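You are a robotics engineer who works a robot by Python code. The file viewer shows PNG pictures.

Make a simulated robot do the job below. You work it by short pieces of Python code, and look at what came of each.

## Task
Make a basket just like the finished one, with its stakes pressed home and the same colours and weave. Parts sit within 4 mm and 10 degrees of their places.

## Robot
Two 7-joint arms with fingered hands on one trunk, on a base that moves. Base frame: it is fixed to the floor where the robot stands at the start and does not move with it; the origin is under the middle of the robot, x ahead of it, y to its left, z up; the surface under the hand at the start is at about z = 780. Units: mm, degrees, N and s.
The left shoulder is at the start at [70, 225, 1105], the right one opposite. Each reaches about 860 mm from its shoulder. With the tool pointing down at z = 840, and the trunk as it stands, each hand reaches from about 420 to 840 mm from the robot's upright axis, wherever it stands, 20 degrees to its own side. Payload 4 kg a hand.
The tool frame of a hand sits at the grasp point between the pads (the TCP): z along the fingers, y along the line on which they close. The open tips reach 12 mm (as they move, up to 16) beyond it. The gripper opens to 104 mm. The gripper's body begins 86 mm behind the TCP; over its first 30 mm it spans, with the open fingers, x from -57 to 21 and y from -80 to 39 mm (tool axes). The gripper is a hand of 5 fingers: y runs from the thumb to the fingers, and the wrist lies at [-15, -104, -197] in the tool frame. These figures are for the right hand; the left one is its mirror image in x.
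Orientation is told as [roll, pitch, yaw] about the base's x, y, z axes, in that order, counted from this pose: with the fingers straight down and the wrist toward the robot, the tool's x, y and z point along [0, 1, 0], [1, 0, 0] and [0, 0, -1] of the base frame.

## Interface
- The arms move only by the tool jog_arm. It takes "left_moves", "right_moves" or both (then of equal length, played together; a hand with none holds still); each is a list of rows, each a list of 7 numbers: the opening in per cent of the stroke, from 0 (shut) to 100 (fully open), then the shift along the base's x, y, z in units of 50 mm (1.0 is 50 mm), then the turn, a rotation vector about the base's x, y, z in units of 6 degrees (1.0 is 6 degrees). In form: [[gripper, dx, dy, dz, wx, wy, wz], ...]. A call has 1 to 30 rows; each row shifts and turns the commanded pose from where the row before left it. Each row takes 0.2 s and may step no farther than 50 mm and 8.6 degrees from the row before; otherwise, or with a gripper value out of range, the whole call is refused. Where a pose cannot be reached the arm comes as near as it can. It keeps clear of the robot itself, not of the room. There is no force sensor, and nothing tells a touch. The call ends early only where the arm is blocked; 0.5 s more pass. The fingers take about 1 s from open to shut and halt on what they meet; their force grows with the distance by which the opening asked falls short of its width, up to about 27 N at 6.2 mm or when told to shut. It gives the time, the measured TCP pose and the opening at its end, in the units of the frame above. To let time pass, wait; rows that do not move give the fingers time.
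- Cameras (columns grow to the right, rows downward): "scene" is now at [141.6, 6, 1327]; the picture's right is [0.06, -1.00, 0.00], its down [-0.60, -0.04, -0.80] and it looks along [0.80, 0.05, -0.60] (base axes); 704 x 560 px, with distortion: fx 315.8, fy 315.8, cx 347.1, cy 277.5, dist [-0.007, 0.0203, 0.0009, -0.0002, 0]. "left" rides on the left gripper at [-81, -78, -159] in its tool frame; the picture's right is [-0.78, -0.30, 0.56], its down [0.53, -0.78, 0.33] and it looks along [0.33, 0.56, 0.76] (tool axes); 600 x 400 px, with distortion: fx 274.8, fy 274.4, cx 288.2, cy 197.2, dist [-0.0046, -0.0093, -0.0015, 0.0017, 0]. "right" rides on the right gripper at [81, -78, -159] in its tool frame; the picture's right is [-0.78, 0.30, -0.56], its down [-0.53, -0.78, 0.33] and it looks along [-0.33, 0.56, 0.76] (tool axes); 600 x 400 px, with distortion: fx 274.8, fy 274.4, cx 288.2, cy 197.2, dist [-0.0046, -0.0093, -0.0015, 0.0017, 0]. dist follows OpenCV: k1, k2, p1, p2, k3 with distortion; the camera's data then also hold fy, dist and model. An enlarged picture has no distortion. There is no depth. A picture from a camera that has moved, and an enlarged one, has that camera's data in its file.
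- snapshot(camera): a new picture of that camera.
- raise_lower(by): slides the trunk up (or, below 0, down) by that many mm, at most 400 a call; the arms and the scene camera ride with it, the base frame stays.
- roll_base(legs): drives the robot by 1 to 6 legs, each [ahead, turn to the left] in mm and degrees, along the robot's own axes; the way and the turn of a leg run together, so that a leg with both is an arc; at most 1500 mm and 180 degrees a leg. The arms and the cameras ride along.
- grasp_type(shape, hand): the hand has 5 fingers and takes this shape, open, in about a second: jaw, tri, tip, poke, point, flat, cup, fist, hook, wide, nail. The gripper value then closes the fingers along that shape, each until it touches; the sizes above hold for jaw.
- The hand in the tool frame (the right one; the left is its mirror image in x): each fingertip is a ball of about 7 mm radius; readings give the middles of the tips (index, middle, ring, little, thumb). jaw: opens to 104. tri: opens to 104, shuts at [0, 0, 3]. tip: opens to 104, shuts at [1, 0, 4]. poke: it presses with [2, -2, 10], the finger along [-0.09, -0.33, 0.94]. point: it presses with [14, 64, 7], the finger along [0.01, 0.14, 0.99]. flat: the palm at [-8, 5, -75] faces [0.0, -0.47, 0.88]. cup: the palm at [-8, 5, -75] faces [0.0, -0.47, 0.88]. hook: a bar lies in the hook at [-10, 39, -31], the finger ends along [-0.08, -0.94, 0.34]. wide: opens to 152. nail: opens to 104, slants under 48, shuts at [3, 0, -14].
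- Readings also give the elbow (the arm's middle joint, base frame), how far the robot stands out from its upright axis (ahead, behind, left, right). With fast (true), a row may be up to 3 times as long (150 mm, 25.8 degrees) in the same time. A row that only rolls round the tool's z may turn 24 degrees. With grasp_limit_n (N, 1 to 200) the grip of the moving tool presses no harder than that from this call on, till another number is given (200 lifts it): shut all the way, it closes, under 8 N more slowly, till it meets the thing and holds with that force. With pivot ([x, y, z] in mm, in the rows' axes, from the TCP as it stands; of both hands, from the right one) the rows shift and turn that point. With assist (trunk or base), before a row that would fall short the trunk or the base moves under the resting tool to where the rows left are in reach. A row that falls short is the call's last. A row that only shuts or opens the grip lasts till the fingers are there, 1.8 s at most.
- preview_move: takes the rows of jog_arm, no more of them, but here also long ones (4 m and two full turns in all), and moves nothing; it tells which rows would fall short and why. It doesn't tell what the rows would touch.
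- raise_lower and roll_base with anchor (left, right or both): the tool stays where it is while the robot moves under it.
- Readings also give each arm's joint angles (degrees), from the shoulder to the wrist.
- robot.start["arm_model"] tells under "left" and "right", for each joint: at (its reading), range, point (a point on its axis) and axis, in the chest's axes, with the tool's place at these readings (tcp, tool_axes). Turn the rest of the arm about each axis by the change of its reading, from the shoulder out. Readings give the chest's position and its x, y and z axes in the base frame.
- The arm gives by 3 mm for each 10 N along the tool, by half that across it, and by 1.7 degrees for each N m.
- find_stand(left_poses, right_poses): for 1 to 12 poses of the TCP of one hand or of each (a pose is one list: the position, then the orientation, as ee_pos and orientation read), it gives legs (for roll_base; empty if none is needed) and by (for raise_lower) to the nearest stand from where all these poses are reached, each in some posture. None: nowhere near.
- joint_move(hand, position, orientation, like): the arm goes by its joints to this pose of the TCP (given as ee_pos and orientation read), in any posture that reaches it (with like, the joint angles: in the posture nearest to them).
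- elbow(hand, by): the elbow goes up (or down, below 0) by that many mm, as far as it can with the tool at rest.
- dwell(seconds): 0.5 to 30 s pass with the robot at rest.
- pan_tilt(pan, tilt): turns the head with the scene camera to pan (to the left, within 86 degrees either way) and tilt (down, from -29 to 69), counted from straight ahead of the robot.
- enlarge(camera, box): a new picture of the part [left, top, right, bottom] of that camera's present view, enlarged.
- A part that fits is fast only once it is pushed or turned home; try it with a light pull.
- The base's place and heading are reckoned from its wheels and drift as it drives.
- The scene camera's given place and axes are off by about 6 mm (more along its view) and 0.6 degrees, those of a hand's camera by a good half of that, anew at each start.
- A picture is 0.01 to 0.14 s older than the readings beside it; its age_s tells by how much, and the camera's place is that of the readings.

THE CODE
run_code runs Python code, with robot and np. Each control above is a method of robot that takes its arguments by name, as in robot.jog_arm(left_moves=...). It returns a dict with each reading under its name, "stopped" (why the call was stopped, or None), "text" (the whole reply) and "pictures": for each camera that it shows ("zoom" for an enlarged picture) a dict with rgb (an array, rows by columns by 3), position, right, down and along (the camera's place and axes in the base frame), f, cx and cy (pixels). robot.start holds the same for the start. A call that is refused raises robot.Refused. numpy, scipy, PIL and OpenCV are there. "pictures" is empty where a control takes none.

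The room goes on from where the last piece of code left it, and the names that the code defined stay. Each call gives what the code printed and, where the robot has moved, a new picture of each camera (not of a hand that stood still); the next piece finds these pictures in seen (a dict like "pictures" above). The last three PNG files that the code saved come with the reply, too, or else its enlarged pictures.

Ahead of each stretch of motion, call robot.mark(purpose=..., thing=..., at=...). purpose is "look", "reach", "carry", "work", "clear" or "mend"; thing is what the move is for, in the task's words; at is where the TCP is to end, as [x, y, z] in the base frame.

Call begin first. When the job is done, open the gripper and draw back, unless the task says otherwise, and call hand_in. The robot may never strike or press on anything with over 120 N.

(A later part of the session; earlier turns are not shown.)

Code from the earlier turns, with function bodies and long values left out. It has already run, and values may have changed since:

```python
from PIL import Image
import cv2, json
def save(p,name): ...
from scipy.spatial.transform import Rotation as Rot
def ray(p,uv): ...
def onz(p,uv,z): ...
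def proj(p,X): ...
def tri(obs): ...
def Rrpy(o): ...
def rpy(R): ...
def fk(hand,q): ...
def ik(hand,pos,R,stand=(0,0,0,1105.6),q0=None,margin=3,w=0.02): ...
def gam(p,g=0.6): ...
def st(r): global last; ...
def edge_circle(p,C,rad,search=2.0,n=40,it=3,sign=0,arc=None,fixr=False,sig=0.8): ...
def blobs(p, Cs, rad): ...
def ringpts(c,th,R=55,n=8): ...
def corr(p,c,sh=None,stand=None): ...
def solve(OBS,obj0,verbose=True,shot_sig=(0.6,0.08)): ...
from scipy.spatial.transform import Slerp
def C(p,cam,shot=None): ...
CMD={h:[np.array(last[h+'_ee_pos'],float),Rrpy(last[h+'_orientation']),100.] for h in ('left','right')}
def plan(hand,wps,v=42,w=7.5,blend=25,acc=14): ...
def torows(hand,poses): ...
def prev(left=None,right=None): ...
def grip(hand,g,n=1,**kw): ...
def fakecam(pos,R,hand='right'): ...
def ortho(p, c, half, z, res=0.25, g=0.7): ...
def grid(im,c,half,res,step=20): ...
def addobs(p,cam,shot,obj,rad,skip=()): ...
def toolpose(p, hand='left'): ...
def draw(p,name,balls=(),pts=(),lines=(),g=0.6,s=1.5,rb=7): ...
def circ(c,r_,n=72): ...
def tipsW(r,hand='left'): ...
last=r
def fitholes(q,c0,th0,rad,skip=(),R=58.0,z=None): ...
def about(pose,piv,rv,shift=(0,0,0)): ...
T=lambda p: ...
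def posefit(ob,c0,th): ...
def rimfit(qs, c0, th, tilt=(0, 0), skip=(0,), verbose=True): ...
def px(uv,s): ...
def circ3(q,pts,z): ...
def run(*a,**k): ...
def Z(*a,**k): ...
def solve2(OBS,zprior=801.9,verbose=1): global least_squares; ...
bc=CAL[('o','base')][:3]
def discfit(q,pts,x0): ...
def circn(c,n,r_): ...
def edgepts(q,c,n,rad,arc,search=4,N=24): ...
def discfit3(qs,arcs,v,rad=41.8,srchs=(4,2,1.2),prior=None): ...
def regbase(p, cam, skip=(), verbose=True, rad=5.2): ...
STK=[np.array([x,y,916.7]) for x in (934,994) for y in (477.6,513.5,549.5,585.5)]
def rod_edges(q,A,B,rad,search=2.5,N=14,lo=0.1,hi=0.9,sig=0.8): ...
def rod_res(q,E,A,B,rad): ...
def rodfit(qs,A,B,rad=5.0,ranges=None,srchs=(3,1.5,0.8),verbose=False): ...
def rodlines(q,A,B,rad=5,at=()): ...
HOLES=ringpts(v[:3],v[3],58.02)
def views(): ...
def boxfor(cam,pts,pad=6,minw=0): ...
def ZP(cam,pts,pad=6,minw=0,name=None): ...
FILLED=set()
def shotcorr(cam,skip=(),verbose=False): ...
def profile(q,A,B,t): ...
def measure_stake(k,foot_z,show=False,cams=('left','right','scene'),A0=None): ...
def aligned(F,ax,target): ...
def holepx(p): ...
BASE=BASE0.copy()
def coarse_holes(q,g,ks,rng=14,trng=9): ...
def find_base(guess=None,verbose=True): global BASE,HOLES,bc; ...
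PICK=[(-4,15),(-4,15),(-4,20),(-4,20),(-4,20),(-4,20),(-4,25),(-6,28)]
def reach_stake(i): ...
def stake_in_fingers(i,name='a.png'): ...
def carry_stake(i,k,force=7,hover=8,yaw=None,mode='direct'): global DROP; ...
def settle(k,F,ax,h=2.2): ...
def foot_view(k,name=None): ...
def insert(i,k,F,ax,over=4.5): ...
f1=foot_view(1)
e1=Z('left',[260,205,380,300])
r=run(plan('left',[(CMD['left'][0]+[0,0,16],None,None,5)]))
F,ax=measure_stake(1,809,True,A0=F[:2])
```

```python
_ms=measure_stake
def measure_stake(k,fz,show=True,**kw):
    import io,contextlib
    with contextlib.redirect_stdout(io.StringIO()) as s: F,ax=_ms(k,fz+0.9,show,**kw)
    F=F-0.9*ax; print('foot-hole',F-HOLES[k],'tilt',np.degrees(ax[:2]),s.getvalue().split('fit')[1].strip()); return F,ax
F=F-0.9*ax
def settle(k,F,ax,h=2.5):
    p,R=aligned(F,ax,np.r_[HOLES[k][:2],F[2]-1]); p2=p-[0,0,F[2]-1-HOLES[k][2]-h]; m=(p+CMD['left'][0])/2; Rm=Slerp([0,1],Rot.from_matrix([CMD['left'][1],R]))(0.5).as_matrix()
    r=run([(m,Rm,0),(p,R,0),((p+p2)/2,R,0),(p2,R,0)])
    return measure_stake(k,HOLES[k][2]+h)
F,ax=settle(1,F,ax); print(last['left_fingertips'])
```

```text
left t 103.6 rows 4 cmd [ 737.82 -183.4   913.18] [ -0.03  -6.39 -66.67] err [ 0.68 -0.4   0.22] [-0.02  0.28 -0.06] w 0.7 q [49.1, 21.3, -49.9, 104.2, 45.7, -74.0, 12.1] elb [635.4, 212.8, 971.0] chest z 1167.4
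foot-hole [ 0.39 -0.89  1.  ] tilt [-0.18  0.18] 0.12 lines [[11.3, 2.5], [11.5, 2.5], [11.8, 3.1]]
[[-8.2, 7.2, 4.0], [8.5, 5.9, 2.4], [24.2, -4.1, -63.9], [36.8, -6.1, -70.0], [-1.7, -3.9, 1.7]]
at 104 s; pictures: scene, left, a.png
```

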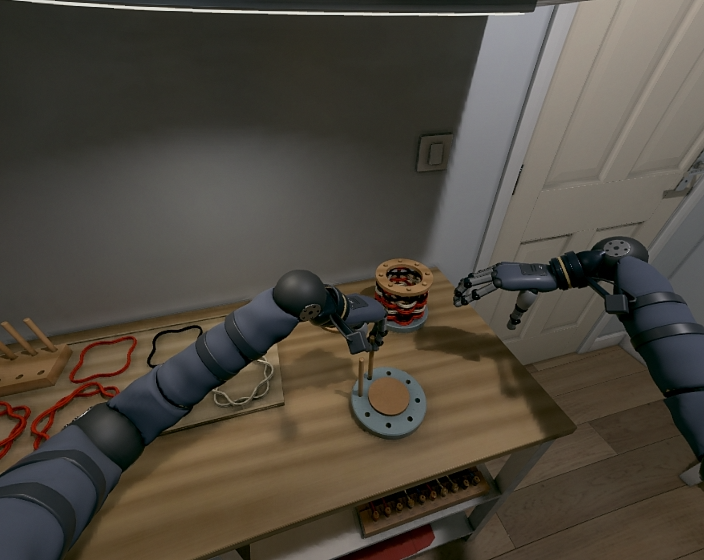

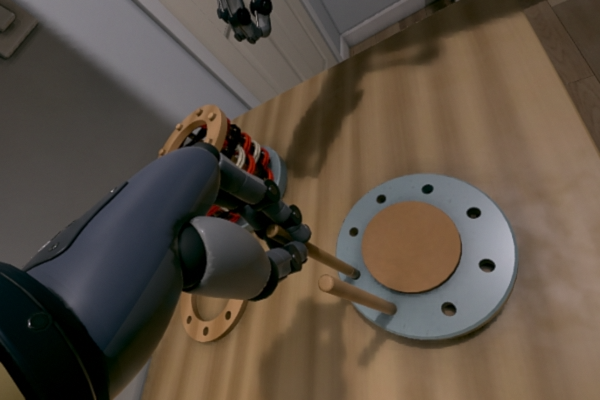

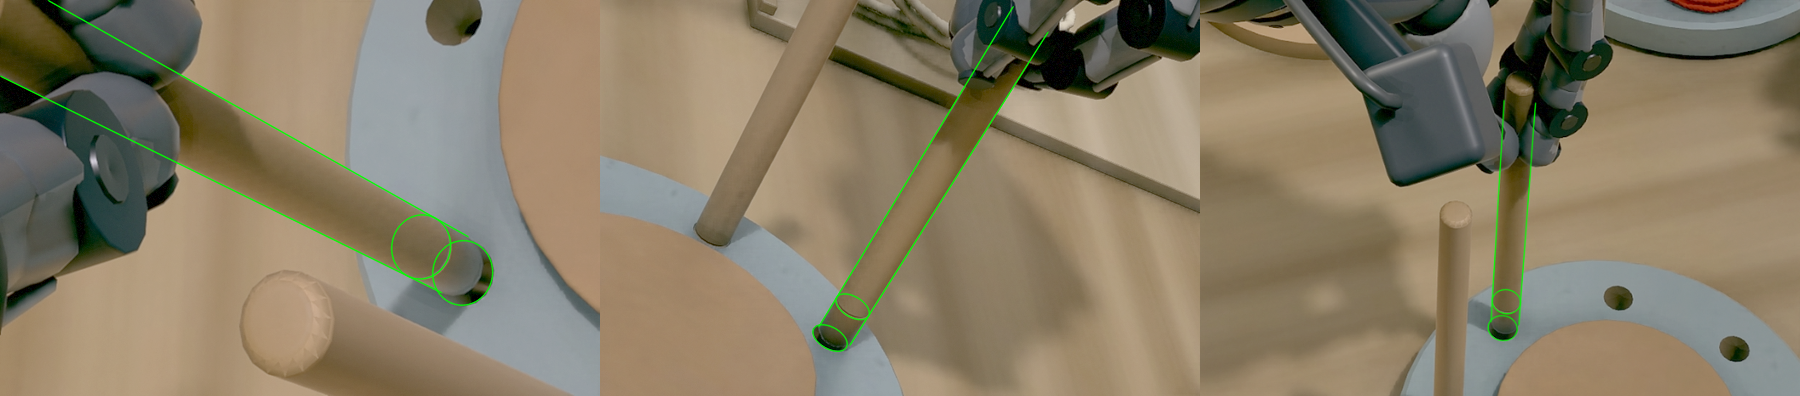

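```python
def enter(i,k,F,gain=0.85,depth=3.5):
    d=HOLES[k]-F; p0=CMD['left'][0].copy(); R=CMD['left'][1]; p1=p0+[gain*d[0],gain*d[1],min(0,d[2]+1.5)]; p2=np.r_[p1[:2],p0[2]+d[2]-depth]
    robot.mark(purpose='work',thing='stake %d'%(i+1),at=(p2-[0,0,14-depth]).tolist())
    run([(p1,R,0),(p1*0.6+p2*0.4,R,0),(p2,R,0)])
    return measure_stake(k,HOLES[k][2]-depth)
F,ax=enter(1,1,F)
```

```text
left t 104.5 rows 3 cmd [ 737.49 -182.64  908.68] [ -0.03  -6.39 -66.67] err [ 0.51 -0.16  1.92] [-0.02  0.28 -0.06] w 0.7 q [48.6, 21.7, -50.0, 104.3, 45.6, -73.5, 11.9] elb [632.5, 214.8, 969.3] chest z 1167.4
foot-hole [ 0.26  0.49 -3.1 ] tilt [-0.14  0.42] 0.101 lines [[13.4, 2.3], [13.4, 2.4], [13.6, 2.8]]
at 105 s; pictures: scene, left, a.png
```

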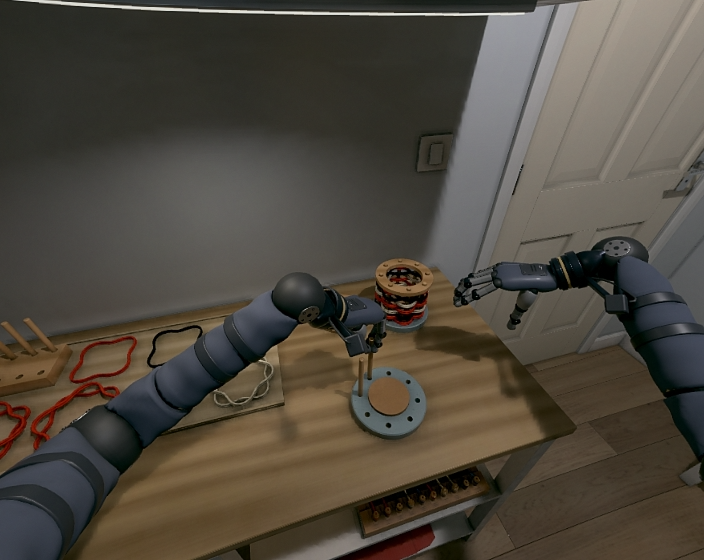

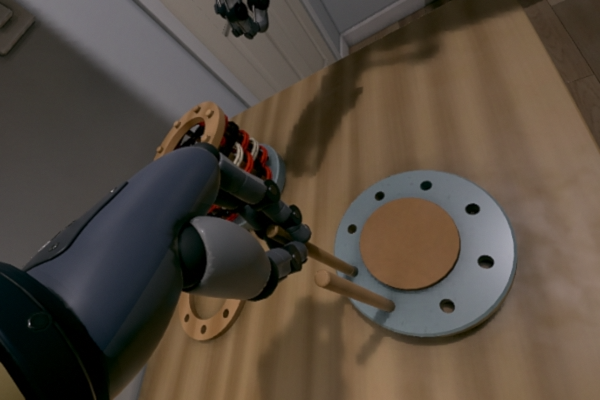

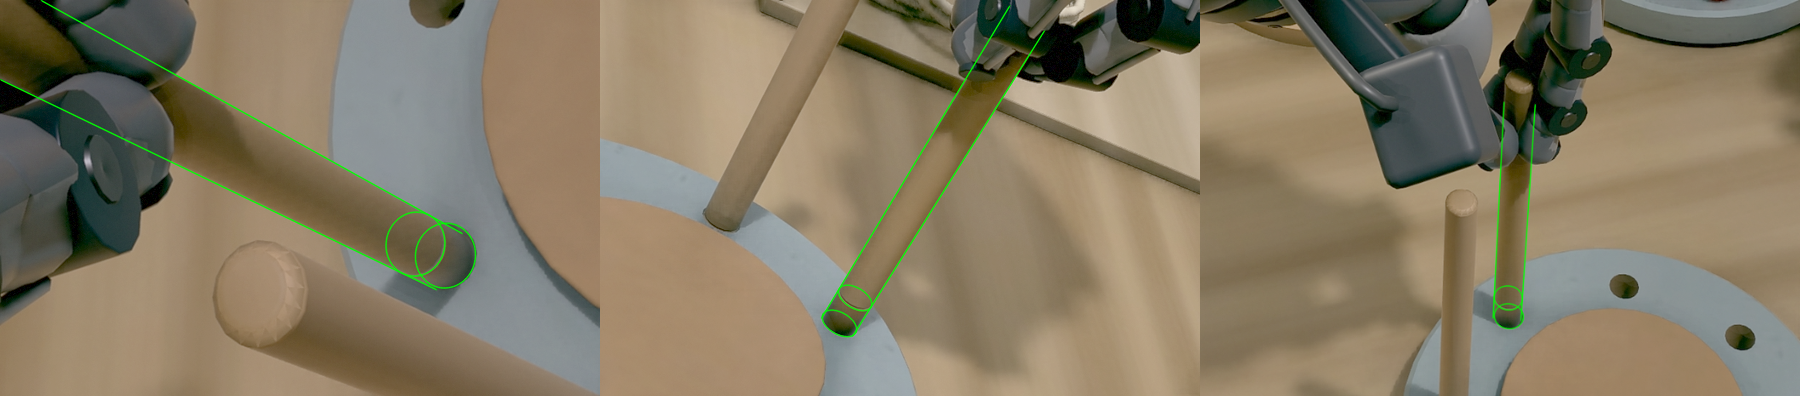

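```python
def press(k,F,ax,over=3.0):
    rem=14+(F[2]-HOLES[k][2]); p0=CMD['left'][0].copy(); R=CMD['left'][1]; c=np.r_[(HOLES[k]-F-ax*110)[:2]*0.6,0]
    r=run([(p0+c*min(1,t*2)-[0,0,(rem+over)*t],R,0) for t in (0.25,0.55,0.78,0.92,1)]); print(r['left_fingertips'][:2],r['left_fingertips'][4])
def look_foot(k,name='b.png',extra=None):
    f1=foot_view(k); f2=ZP('scene',[HOLES[k]-[0,0,4],HOLES[k]+[0,0,14]],4,40); e1=Z('left',[260,205,380,300])
    ims=[gam(f1),cv2.resize(gam(f2),(495,396)),gam(e1)]
    if name: Image.fromarray(np.hstack(ims)).save(name)
    return ims
press(1,F,ax); ims=look_foot(1); hb=Z('right',[45,90,215,215])
```

```text
left t 105.9 rows 5 cmd [ 737.49 -183.42  894.78] [ -0.03  -6.39 -66.67] err [ 0.31 -1.48  2.32] [-0.22 -0.02 -0.04] w 1.0 q [47.4, 21.6, -50.5, 103.6, 44.6, -71.9, 11.5] elb [627.9, 215.0, 964.0] chest z 1167.4
[[-8.2, 7.2, 4.0], [8.5, 5.9, 2.4]] [-0.8, -4.6, 2.4]
at 106 s; pictures: scene, left, b.png
```

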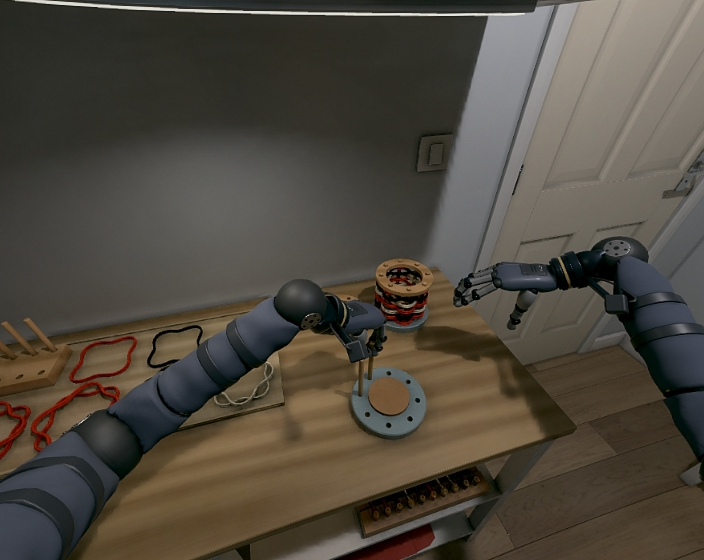

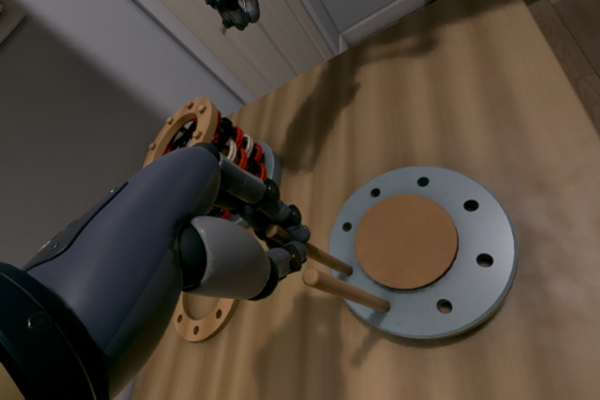

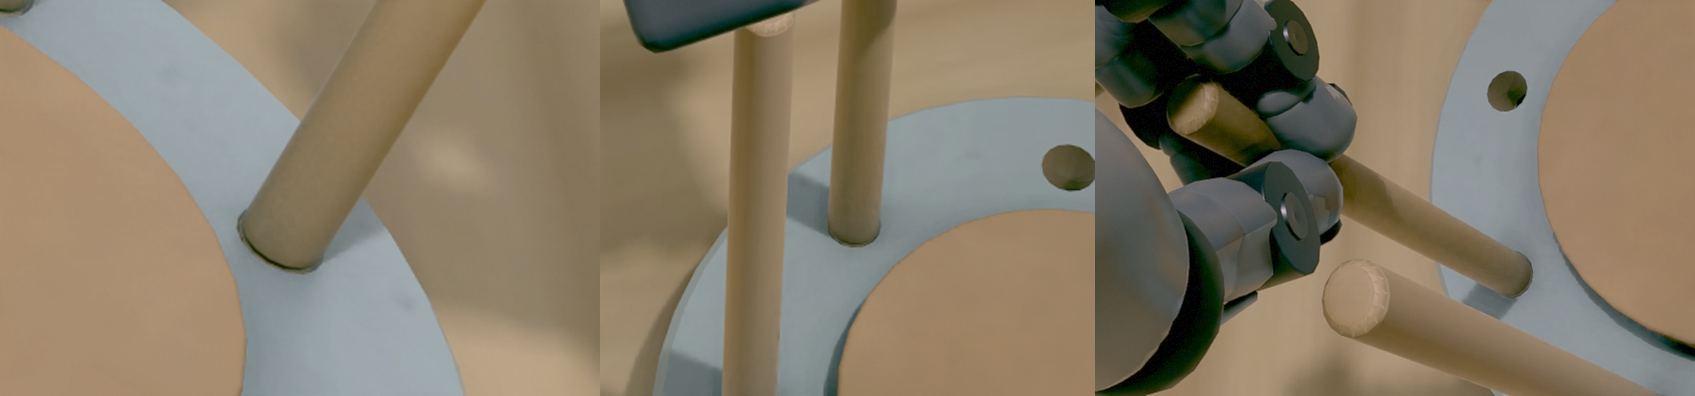

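```python
def holepx(p):
    ks=[k for k in range(8) if k not in FILLED]; o,b=blobs(C(p,'right'),HOLES[ks],5.2); return {ks[k]:uv for k,uv,_,_ in o}
def pull(k,up=5.5):
    p0=CMD['left'][0].copy(); R=CMD['left'][1]; r=run([(p0+[0,0,up*0.55],R,0),(p0+[0,0,up],R,0)]); print(r['left_fingertips'][:2],r['left_fingertips'][4])
FILLED.add(1); pull(1); ims=look_foot(1); hb1=Z('right',[45,90,215,215]); h0,h1=holepx(hb),holepx(hb1); print({k:(h1[k]-h0[k]).round(1).tolist() for k in h0 if k in h1})
```

```text
left t 106.8 rows 2 cmd [ 737.49 -183.42  900.28] [ -0.03  -6.39 -66.67] err [-0.79 -0.38 -1.48] [ 0.15  0.14 -0.04] w 0.7 q [47.6, 21.6, -50.5, 103.9, 44.8, -72.5, 11.7] elb [632.5, 213.1, 966.1] chest z 1165.8
[[-9.2, 7.5, 3.7], [10.2, 6.3, 3.3]] [-0.8, -4.6, 2.4]
{0: [-0.9, -1.0], 3: [-1.1, -1.0], 4: [-1.4, -0.9], 5: [-1.5, -1.1], 6: [-1.4, -1.0], 7: [-1.0, -0.9]}
at 107 s; pictures: scene, b.png
```

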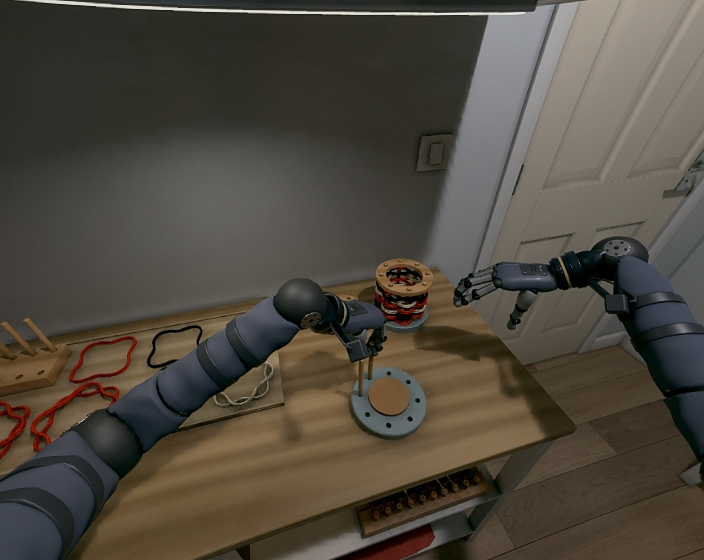

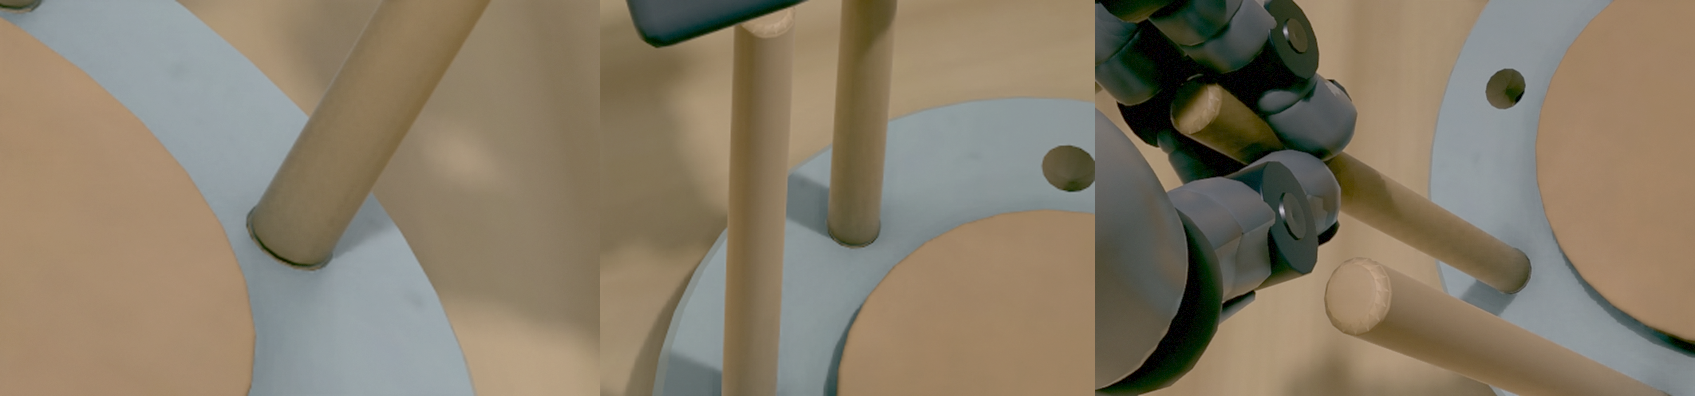

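```python
robot.mark(purpose='clear',thing='stake 2',at=[737.5,-183.4,945])
r=run([(CMD['left'][0]-[0,0,5.5],CMD['left'][1],0)])
r=robot.grasp_type(shape='tip',hand='left'); last=r; CMD['left'][2]=100; print(r['left_fingertips'],r['left_width'],r['left_ee_pos'])
e1=Z('left',[200,150,440,350],'a.png',0.6,1.4); e2=Z('right',[90,0,300,200],'b.png',0.6,1.4)
q=find_base()
```

```text
left t 107.5 rows 1 cmd [ 737.49 -183.42  894.78] [ -0.03  -6.39 -66.67] err [ 0.51 -1.08  4.22] [-0.26  0.07 -0.05] w 0.7 q [47.4, 21.6, -50.5, 103.7, 44.5, -71.8, 11.5] elb [629.2, 217.3, 962.7] chest z 1165.1
[[-1.3, 57.3, 4.0], [9.3, -4.3, -43.9], [24.8, -7.2, -56.7], [36.7, -7.8, -63.7], [-0.8, -54.5, 3.1]] 89.8 [737.2, -184.3, 896.6]
base [ 687.31 -213.42  -21.39] holes 6 0.03 moved [  6.6  -20.91  -8.24] disc [1.07 0.06 8.  ] 0.09
at 110 s; pictures: scene, left, a.png, b.png
```

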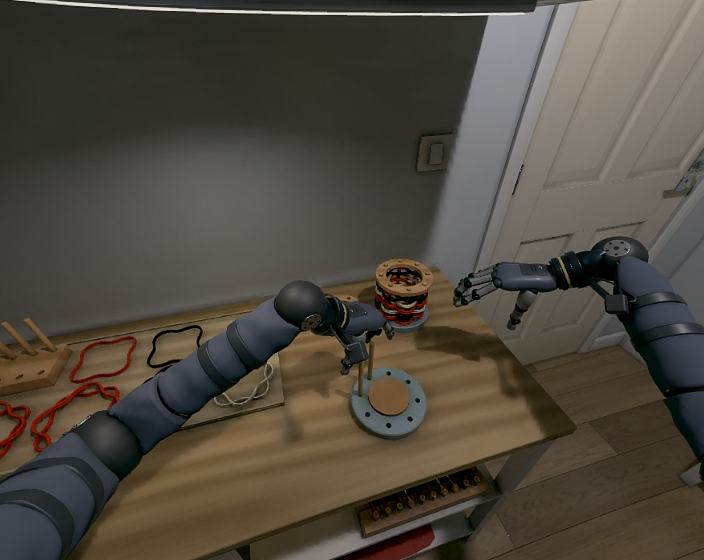

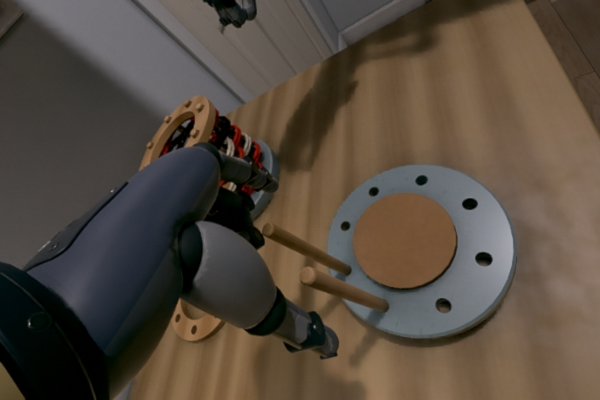

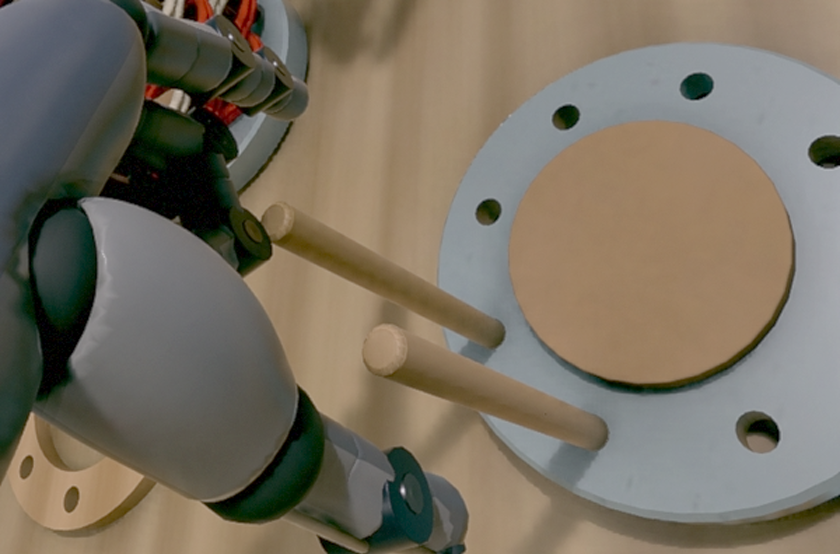

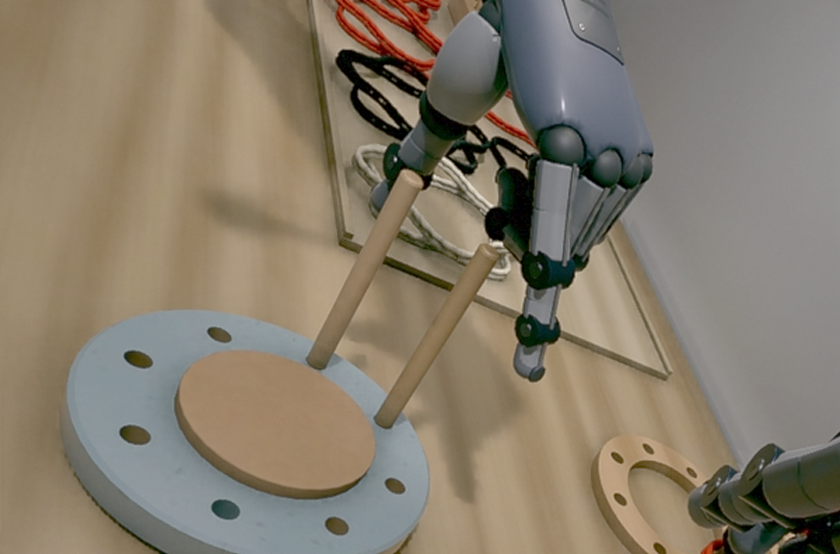

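```python
def reach_stake(i):
    R=Rrpy([0,*PICK[i]]); G=np.r_[STK[i][:2]+[-1.0,0.4],910.5]+0.9*np.r_[R[:2,0],0]+0.5*np.r_[R[:2,1],0]; p=CMD['left'][0]
    robot.mark(purpose='reach',thing='stake %d'%(i+1),at=G.tolist())
    up=[] if p[2]>935 else [(np.r_[p[:2],948],None,None,22)]
    r=run(plan('left',up+[(np.r_[p[:2]+[15,45],962],None,min(CMD['left'][2],70),48),(G+[-6,-20,50],R,26,48),(G+[0,0,26],None,None,20),(G,None,None,11)],blend=16),grasp_limit_n=200)
    print(r['left_fingertips'][0],r['left_fingertips'][4]); return r
def stake_in_fingers(i,name='a.png'):
    p=Z('left',[250,200,350,290]); q=C(p,'left'); tp,tR=toolpose(p); A=np.r_[STK[i][:2],818.]; B=STK[i].copy()
    c=tp+tR@[-0.9,-0.5,3.5]; c[2]=916.2
    # top face from a coarse search of its outline
    best=None
    for dx in (-2,0,2):
        for dy in (-2,0,2):
            e=edge_circle(q,c+[dx,dy,0],4.7,1.5,n=30,fixr=True,arc=(-10,150))
            if e is not None and (best is None or e[2]<best[2]): best=e
    d=best[0]-c; print('stake top - pinch point',d,'in tool',tR.T@d,round(best[2],2),'TCP z',tp[2].round(1))
    draw(q,name,lines=[circ(c,5),circ(best[0],4.7)[::3]],s=1.3); return d
r=reach_stake(2); d=stake_in_fingers(2)
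```

```text
left t 115.3 rows 25 cmd [933.16 550.92 910.5 ] [-0. -4. 20.] err [ 1.04 -0.72 -0.3 ] [-0.26  0.12 -0.01] w 27.2 q [14.3, 77.9, -8.7, 64.7, 63.7, -51.3, 20.7] elb [508.4, 485.3, 1104.3] chest z 1167.5
[-0.5, 21.2, 4.1] [-0.2, -20.6, 2.7]
stake top - pinch point [-0.56 -0.21  0.  ] in tool [-0.01 -0.6  -0.04] 0.11 TCP z 910.4
at 115 s; pictures: scene, left, a.png
```

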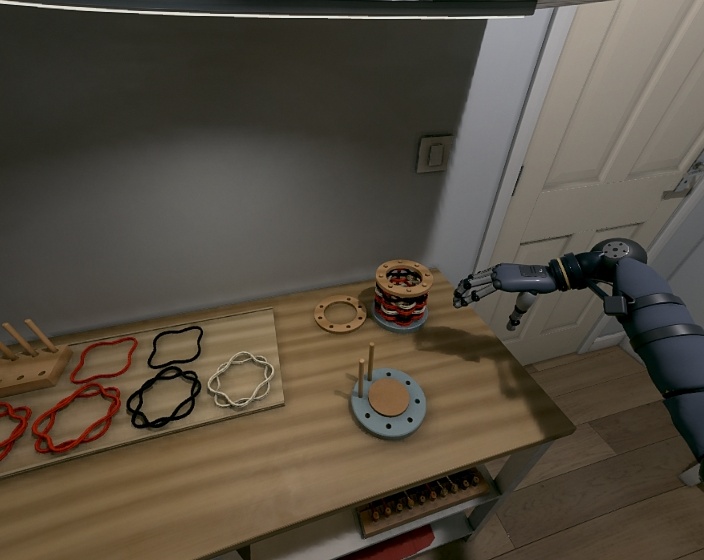

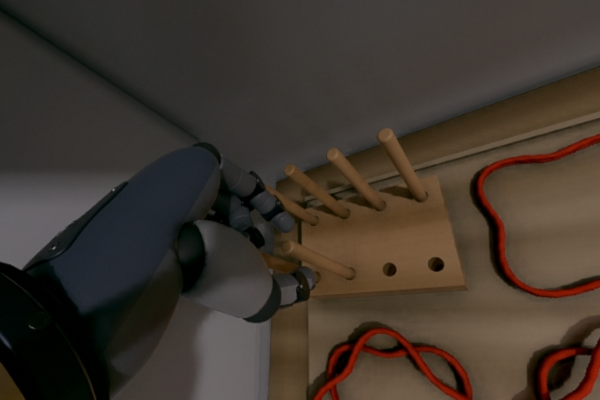

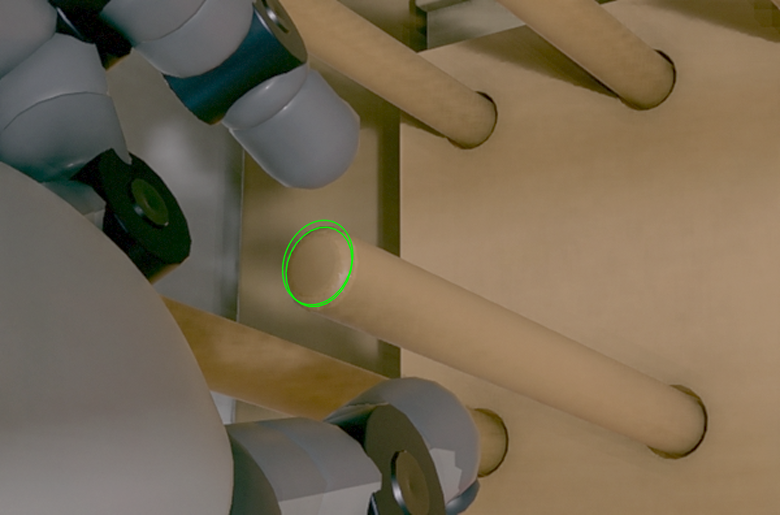

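```python
r=grip('left',0,grasp_limit_n=7); print(r['left_fingertips'][0],r['left_fingertips'][4]); DROP=r['left_ee_pos'][2]-788.0
g0=Z('left',[255,210,335,280])
robot.mark(purpose='carry',thing='stake 3',at=(CMD['left'][0]+[0,0,40]).tolist())
r=run(plan('left',[(CMD['left'][0]+[0,0,40],None,None,14)])); print(r['left_fingertips'][0],r['left_fingertips'][4])
g1=Z('left',[255,210,335,280]); Image.fromarray(np.hstack([gam(g0),gam(g1)])).save('a.png'); g2=Z('left',[260,205,400,300],'b.png')
```

```text
left t 117.0 rows 1 cmd [933.16 550.92 910.5 ] [-0. -4. 20.] err [ 0.84 -0.92  0.1 ] [-0.26  0.12 -0.01] w 5.2 q [14.3, 77.9, -8.7, 64.7, 63.7, -51.4, 20.8] elb [508.4, 485.3, 1104.3] chest z 1167.5
[-1.7, 9.0, 4.5] [-0.3, -9.5, 3.4]
left t 118.3 rows 4 cmd [933.16 550.92 950.5 ] [-0. -4. 20.] err [ 0.74 -1.52  0.1 ] [-0.26  0.12 -0.01] w 5.2 q [16.9, 80.5, -7.7, 66.3, 64.8, -55.9, 20.4] elb [508.8, 491.1, 1120.0] chest z 1167.5
[-1.7, 9.0, 4.5] [-0.5, -11.4, 3.0]
at 118 s; pictures: scene, left, a.png, b.png
```

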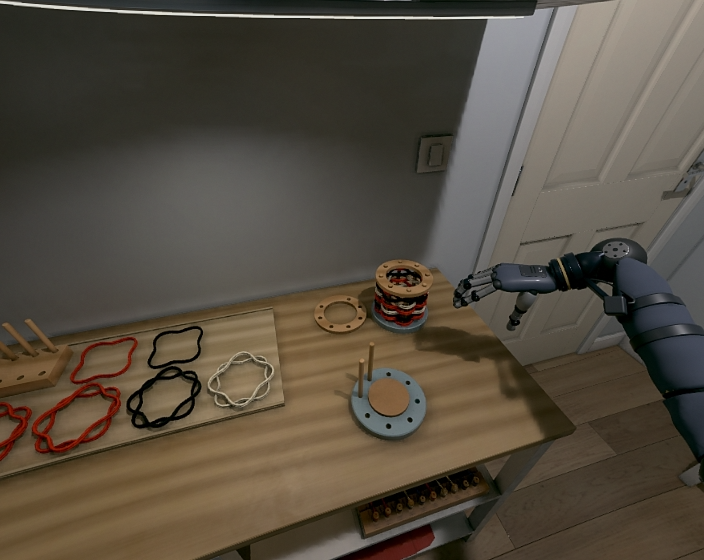

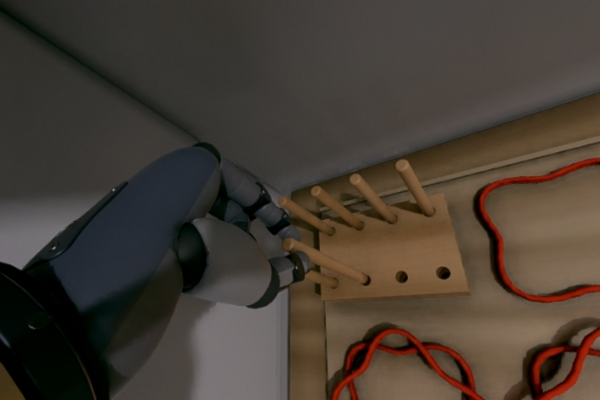

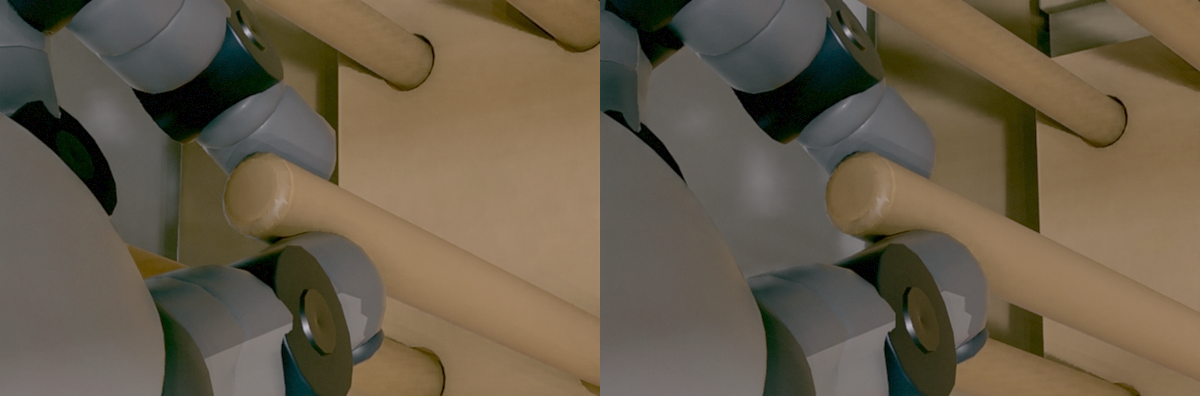

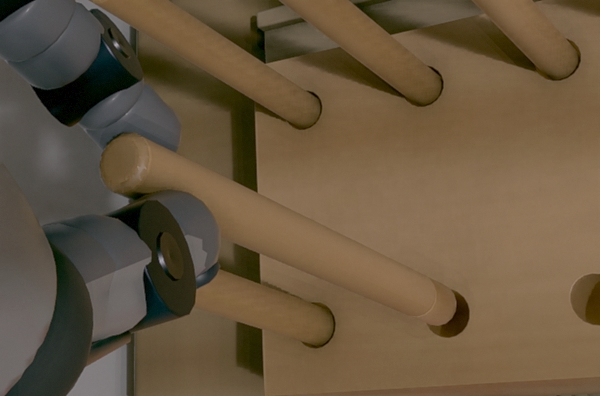

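```python
def carry_stake(i,k,hover=10,mode='direct',lifted=False,force=7):
    global DROP
    R=CMD['left'][1]; p=CMD['left'][0].copy(); w=[]
    if lifted: p=p-[0,0,40]
    else:
        dz=910.5-last['left_ee_pos'][2]; adj=np.r_[ADJ[:2] if np.hypot(*ADJ[:2])>0.9 else [0,0],dz if abs(dz)>1.5 else 0]; p=p+adj
        r=run(([(p,R,CMD['left'][2])] if adj.any() else [])+[(p,R,0)],grasp_limit_n=force); DROP=r['left_ee_pos'][2]-788.0
        w=[(p+[0,0,38],None,None,15)]
    yaw=BASE[2]-45; Ri=Rrpy([0,PICK[i][0],yaw]); G=HOLES[k]+[0,0,DROP+hover]+0.9*np.r_[Ri[:2,0],0]+0.5*np.r_[Ri[:2,1],0]
    robot.mark(purpose='carry',thing='stake %d'%(i+1),at=(G-[0,0,hover+14]).tolist())
    w+=[(p+[-35,-50,56],None,None,35)]
    if mode=='direct': w+=[(G+[3,14,18],Ri,None,44)]
    elif mode=='round':
        u=(HOLES[k]-bc)/58; w+=[(G+u*45+[0,30,22],Ri,None,44),(G+[0,0,12],None,None,20)]
    else: w+=[(G+[30,130,135],Rrpy([0,PICK[i][0],yaw+12]),None,44),(G+[0,0,130],Ri,None,36),(G+[0,0,25],None,None,30)]
    r=run(plan('left',w+[(G,None,None,9)],blend=18 if mode!='over' else 22,acc=11)); print(r['left_fingertips'][0],r['left_fingertips'][4])
    return r['left_ee_pos'][2]-DROP
ADJ=np.zeros(3)
fz=carry_stake(2,3,lifted=True)
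F,ax=measure_stake(3,fz); g1=Z('left',[255,210,335,280],'b.png')
```

```text
left t 123.8 rows 24 cmd [ 665.09 -160.35  934.52] [ -0.    -4.   -66.39] err [ 1.91 -2.05  1.38] [0.27 0.12 0.49] w 4.9 q [48.9, 22.8, -52.0, 119.1, 43.7, -84.7, 23.9] elb [638.8, 221.1, 970.7] chest z 1165.4
[-0.8, 8.8, 3.8] [-0.5, -11.4, 3.0]
foot-hole [-0.3  -0.79 10.38] tilt [ 0.45 -0.71] 0.112 lines [[11.9, 2.8], [12.1, 2.9], [12.0, 3.5]]
at 124 s; pictures: scene, left, a.png, b.png
```

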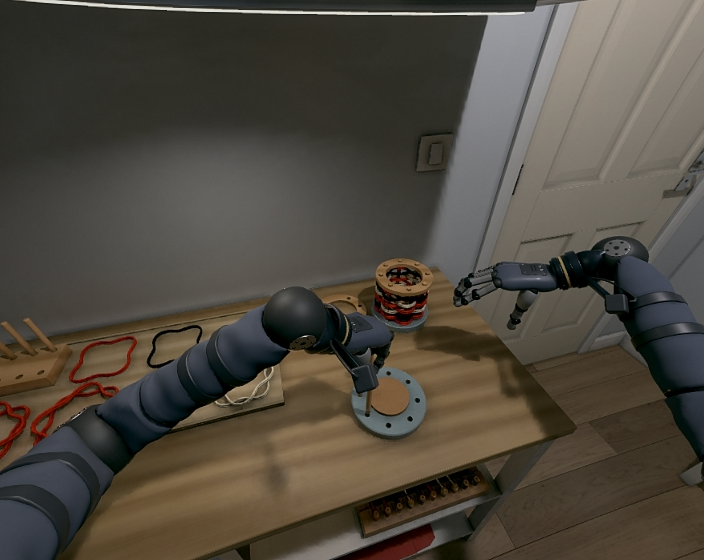

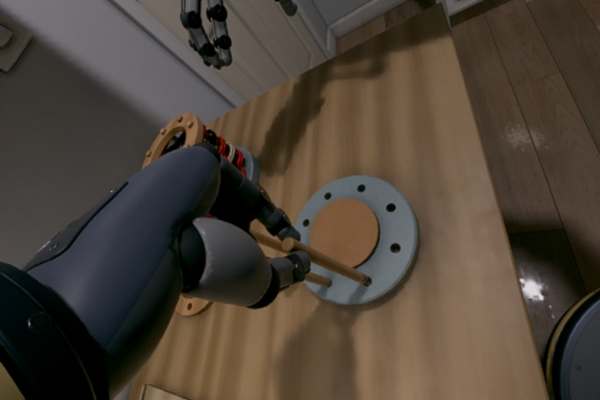

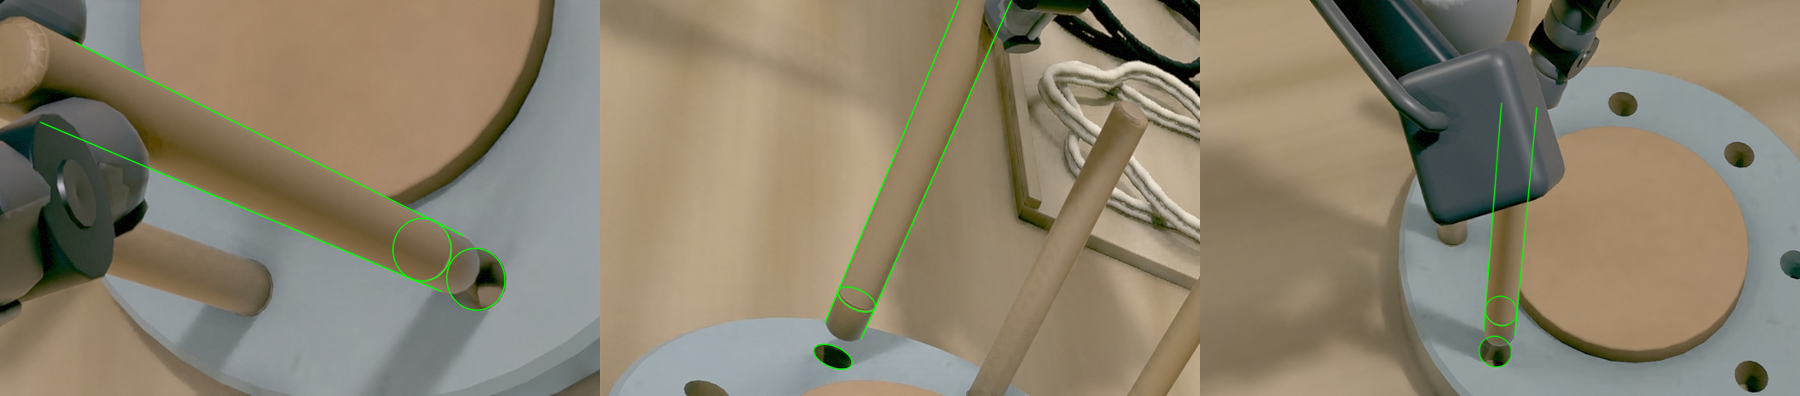

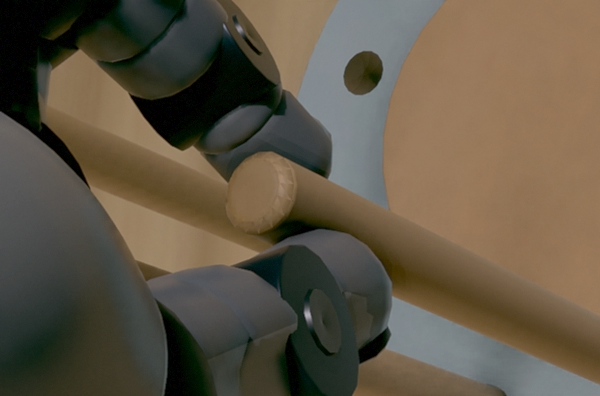

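```python
def lagfix(F):
    e=np.array(last['left_ee_pos'])-CMD['left'][0]; return F-0.5*np.r_[e[:2]-[0.6,-0.6],e[2]-0.5]
F,ax=settle(3,lagfix(F),ax,2.8)
if np.hypot(*(F-HOLES[3])[:2])<1.3 and F[2]>802.3: F,ax=enter(2,3,F)
```

```text
left t 124.9 rows 4 cmd [ 665.07 -158.77  927.38] [  0.13  -4.83 -66.4 ] err [ 1.13 -0.93  0.82] [ 0.16  0.21 -0.11] w 4.9 q [47.6, 23.9, -52.0, 119.9, 43.2, -83.1, 23.2] elb [629.9, 230.9, 969.6] chest z 1165.4
foot-hole [-0.12  1.31  4.3 ] tilt [ 0.01 -0.19] 0.107 lines [[14.1, 2.6], [14.5, 2.9], [14.6, 3.2]]
at 125 s; pictures: scene, left, a.png
```

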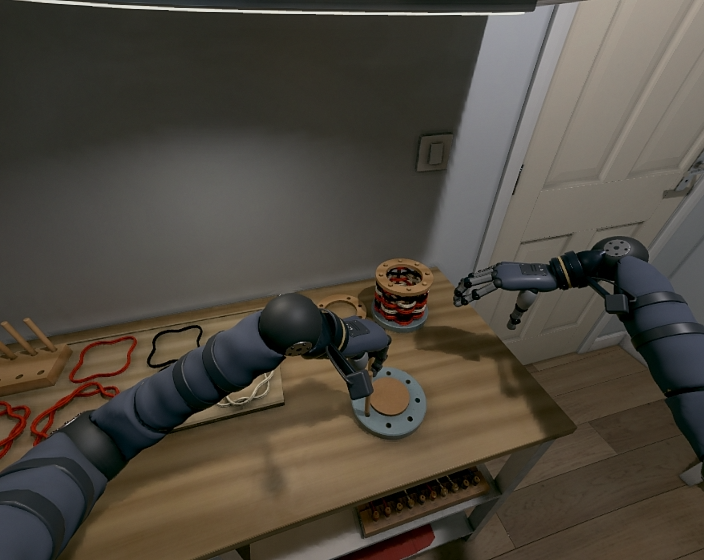

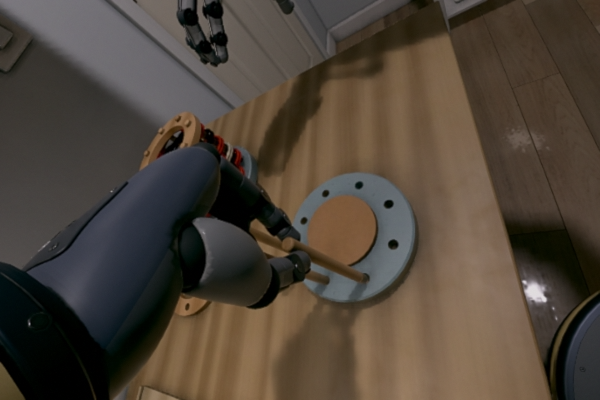

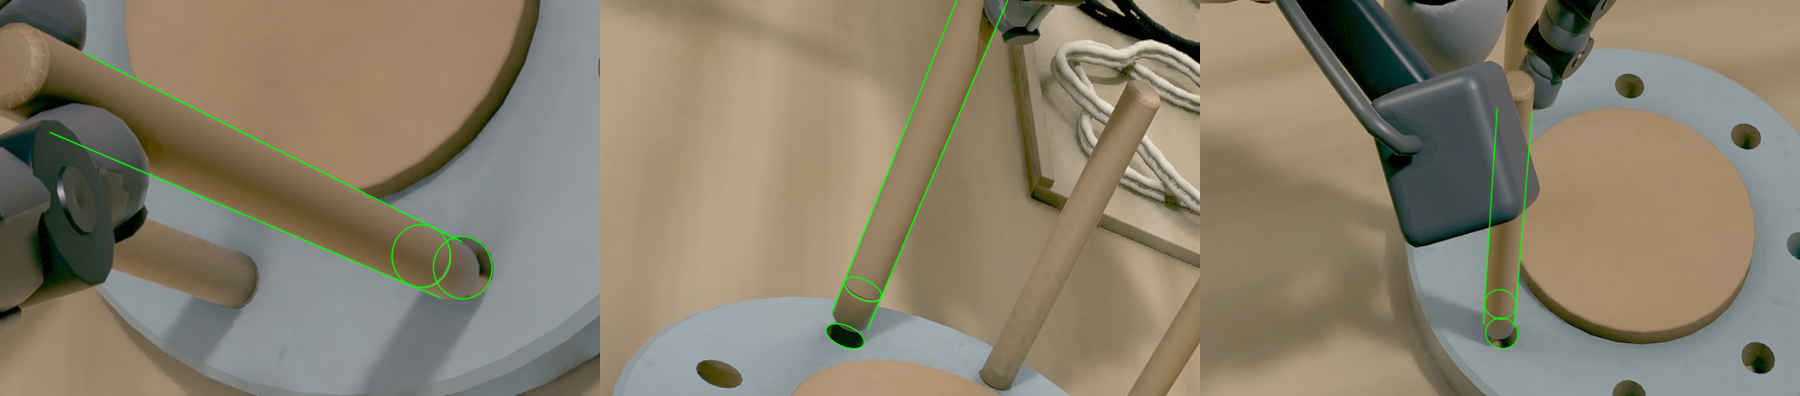

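```python
def enter(i,k,F,gain=0.8,depth=2.5):
    d=HOLES[k]-F; p0=CMD['left'][0].copy(); R=CMD['left'][1]; p1=p0+[gain*d[0],gain*d[1],min(0,(d[2]+1.5)*0.5)]; pm=np.r_[p1[:2],min(p1[2],p0[2]+d[2]+1.0)]; p2=np.r_[p1[:2],p0[2]+d[2]-depth]
    robot.mark(purpose='work',thing='stake %d'%(i+1),at=(p2-[0,0,14-depth]).tolist())
    run([(p1,R,0),(pm,R,0),((pm+p2)/2,R,0),(p2,R,0)])
    return measure_stake(k,HOLES[k][2]-depth)
F,ax=enter(2,3,F)
```

```text
left t 125.9 rows 4 cmd [ 665.17 -159.81  920.58] [  0.13  -4.83 -66.4 ] err [-0.37 -1.49  0.42] [ 0.16  0.21 -0.11] w 4.1 q [46.7, 23.9, -52.6, 119.5, 42.3, -82.1, 23.0] elb [631.7, 227.6, 964.3] chest z 1165.4
foot-hole [ 0.05 -0.71 -3.6 ] tilt [-0.38  0.23] 0.122 lines [[11.7, 2.3], [12.0, 2.7], [11.9, 2.8]]
at 126 s; pictures: scene, left, a.png
```

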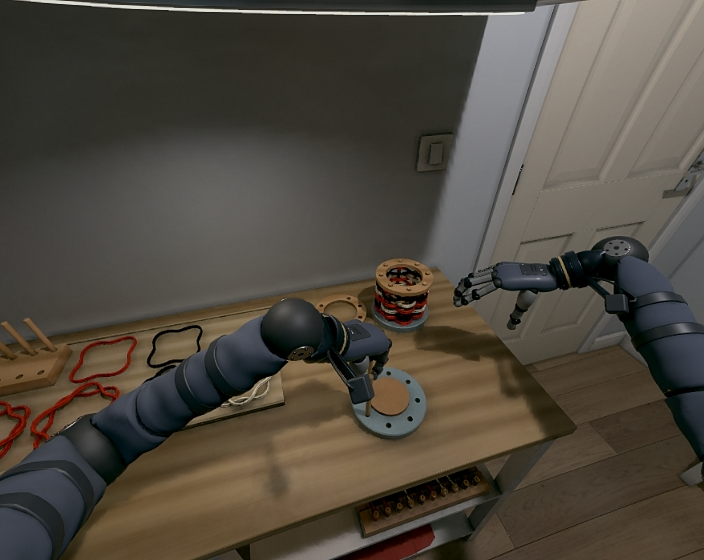

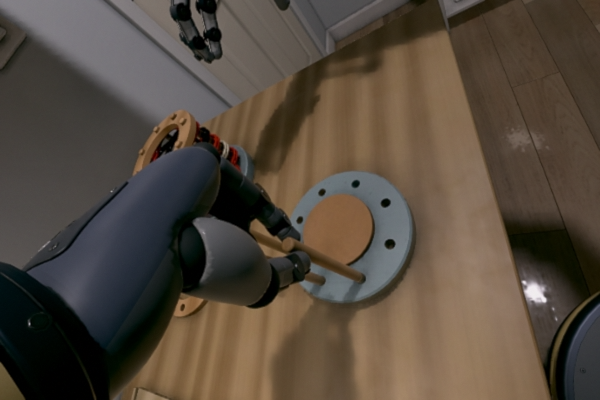

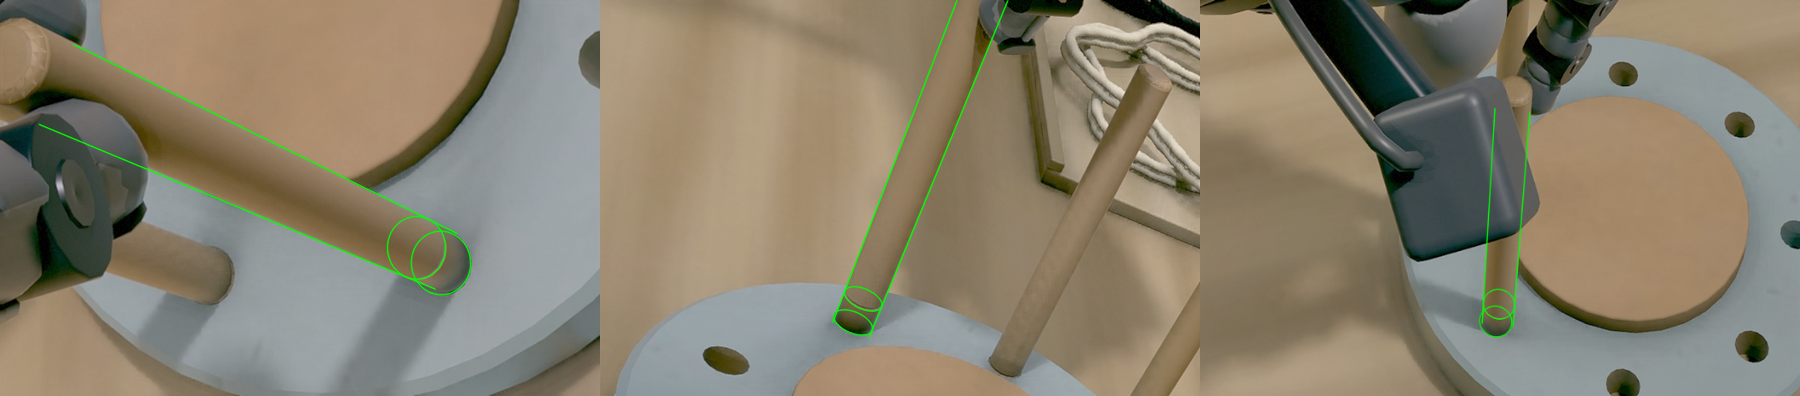

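```python
def press_and_pull(k,F,ax,over=3.5,up=6.0):
    box=boxfor('right',[HOLES[k]-[0,0,4],HOLES[k]+[0,0,14]],6,50)
    press(k,F,ax,over); a=Z('right',box); ga=Z('left',[255,210,335,280])
    pull(k,up); b=Z('right',box); gb=Z('left',[255,210,335,280]); FILLED.add(k)
    Image.fromarray(np.vstack([np.hstack([gam(a),gam(b)]),np.hstack([gam(ga),gam(gb)])])).save('b.png')
press_and_pull(3,F,ax)
```

```text
left t 127.4 rows 5 cmd [ 665.58 -159.65  906.68] [  0.13  -4.83 -66.4 ] err [ 0.32 -0.15  1.62] [ 0.07  0.17 -0.12] w 7.0 q [45.3, 24.4, -53.2, 119.0, 41.1, -80.3, 22.4] elb [625.0, 231.3, 958.7] chest z 1165.4
[[-0.8, 8.8, 3.8], [8.7, -3.5, -56.2]] [0.6, -10.8, 2.7]
left t 128.3 rows 2 cmd [ 665.58 -159.65  912.68] [  0.13  -4.83 -66.4 ] err [ 0.62 -0.15 -0.08] [ 0.25  0.25 -0.11] w 4.7 q [45.7, 24.3, -53.0, 119.1, 41.5, -80.9, 22.5] elb [622.2, 233.2, 959.0] chest z 1165.3
[[-0.8, 8.8, 3.8], [7.7, -2.3, -56.2]] [-1.3, -10.7, 3.2]
at 128 s; pictures: scene, left, b.png
```

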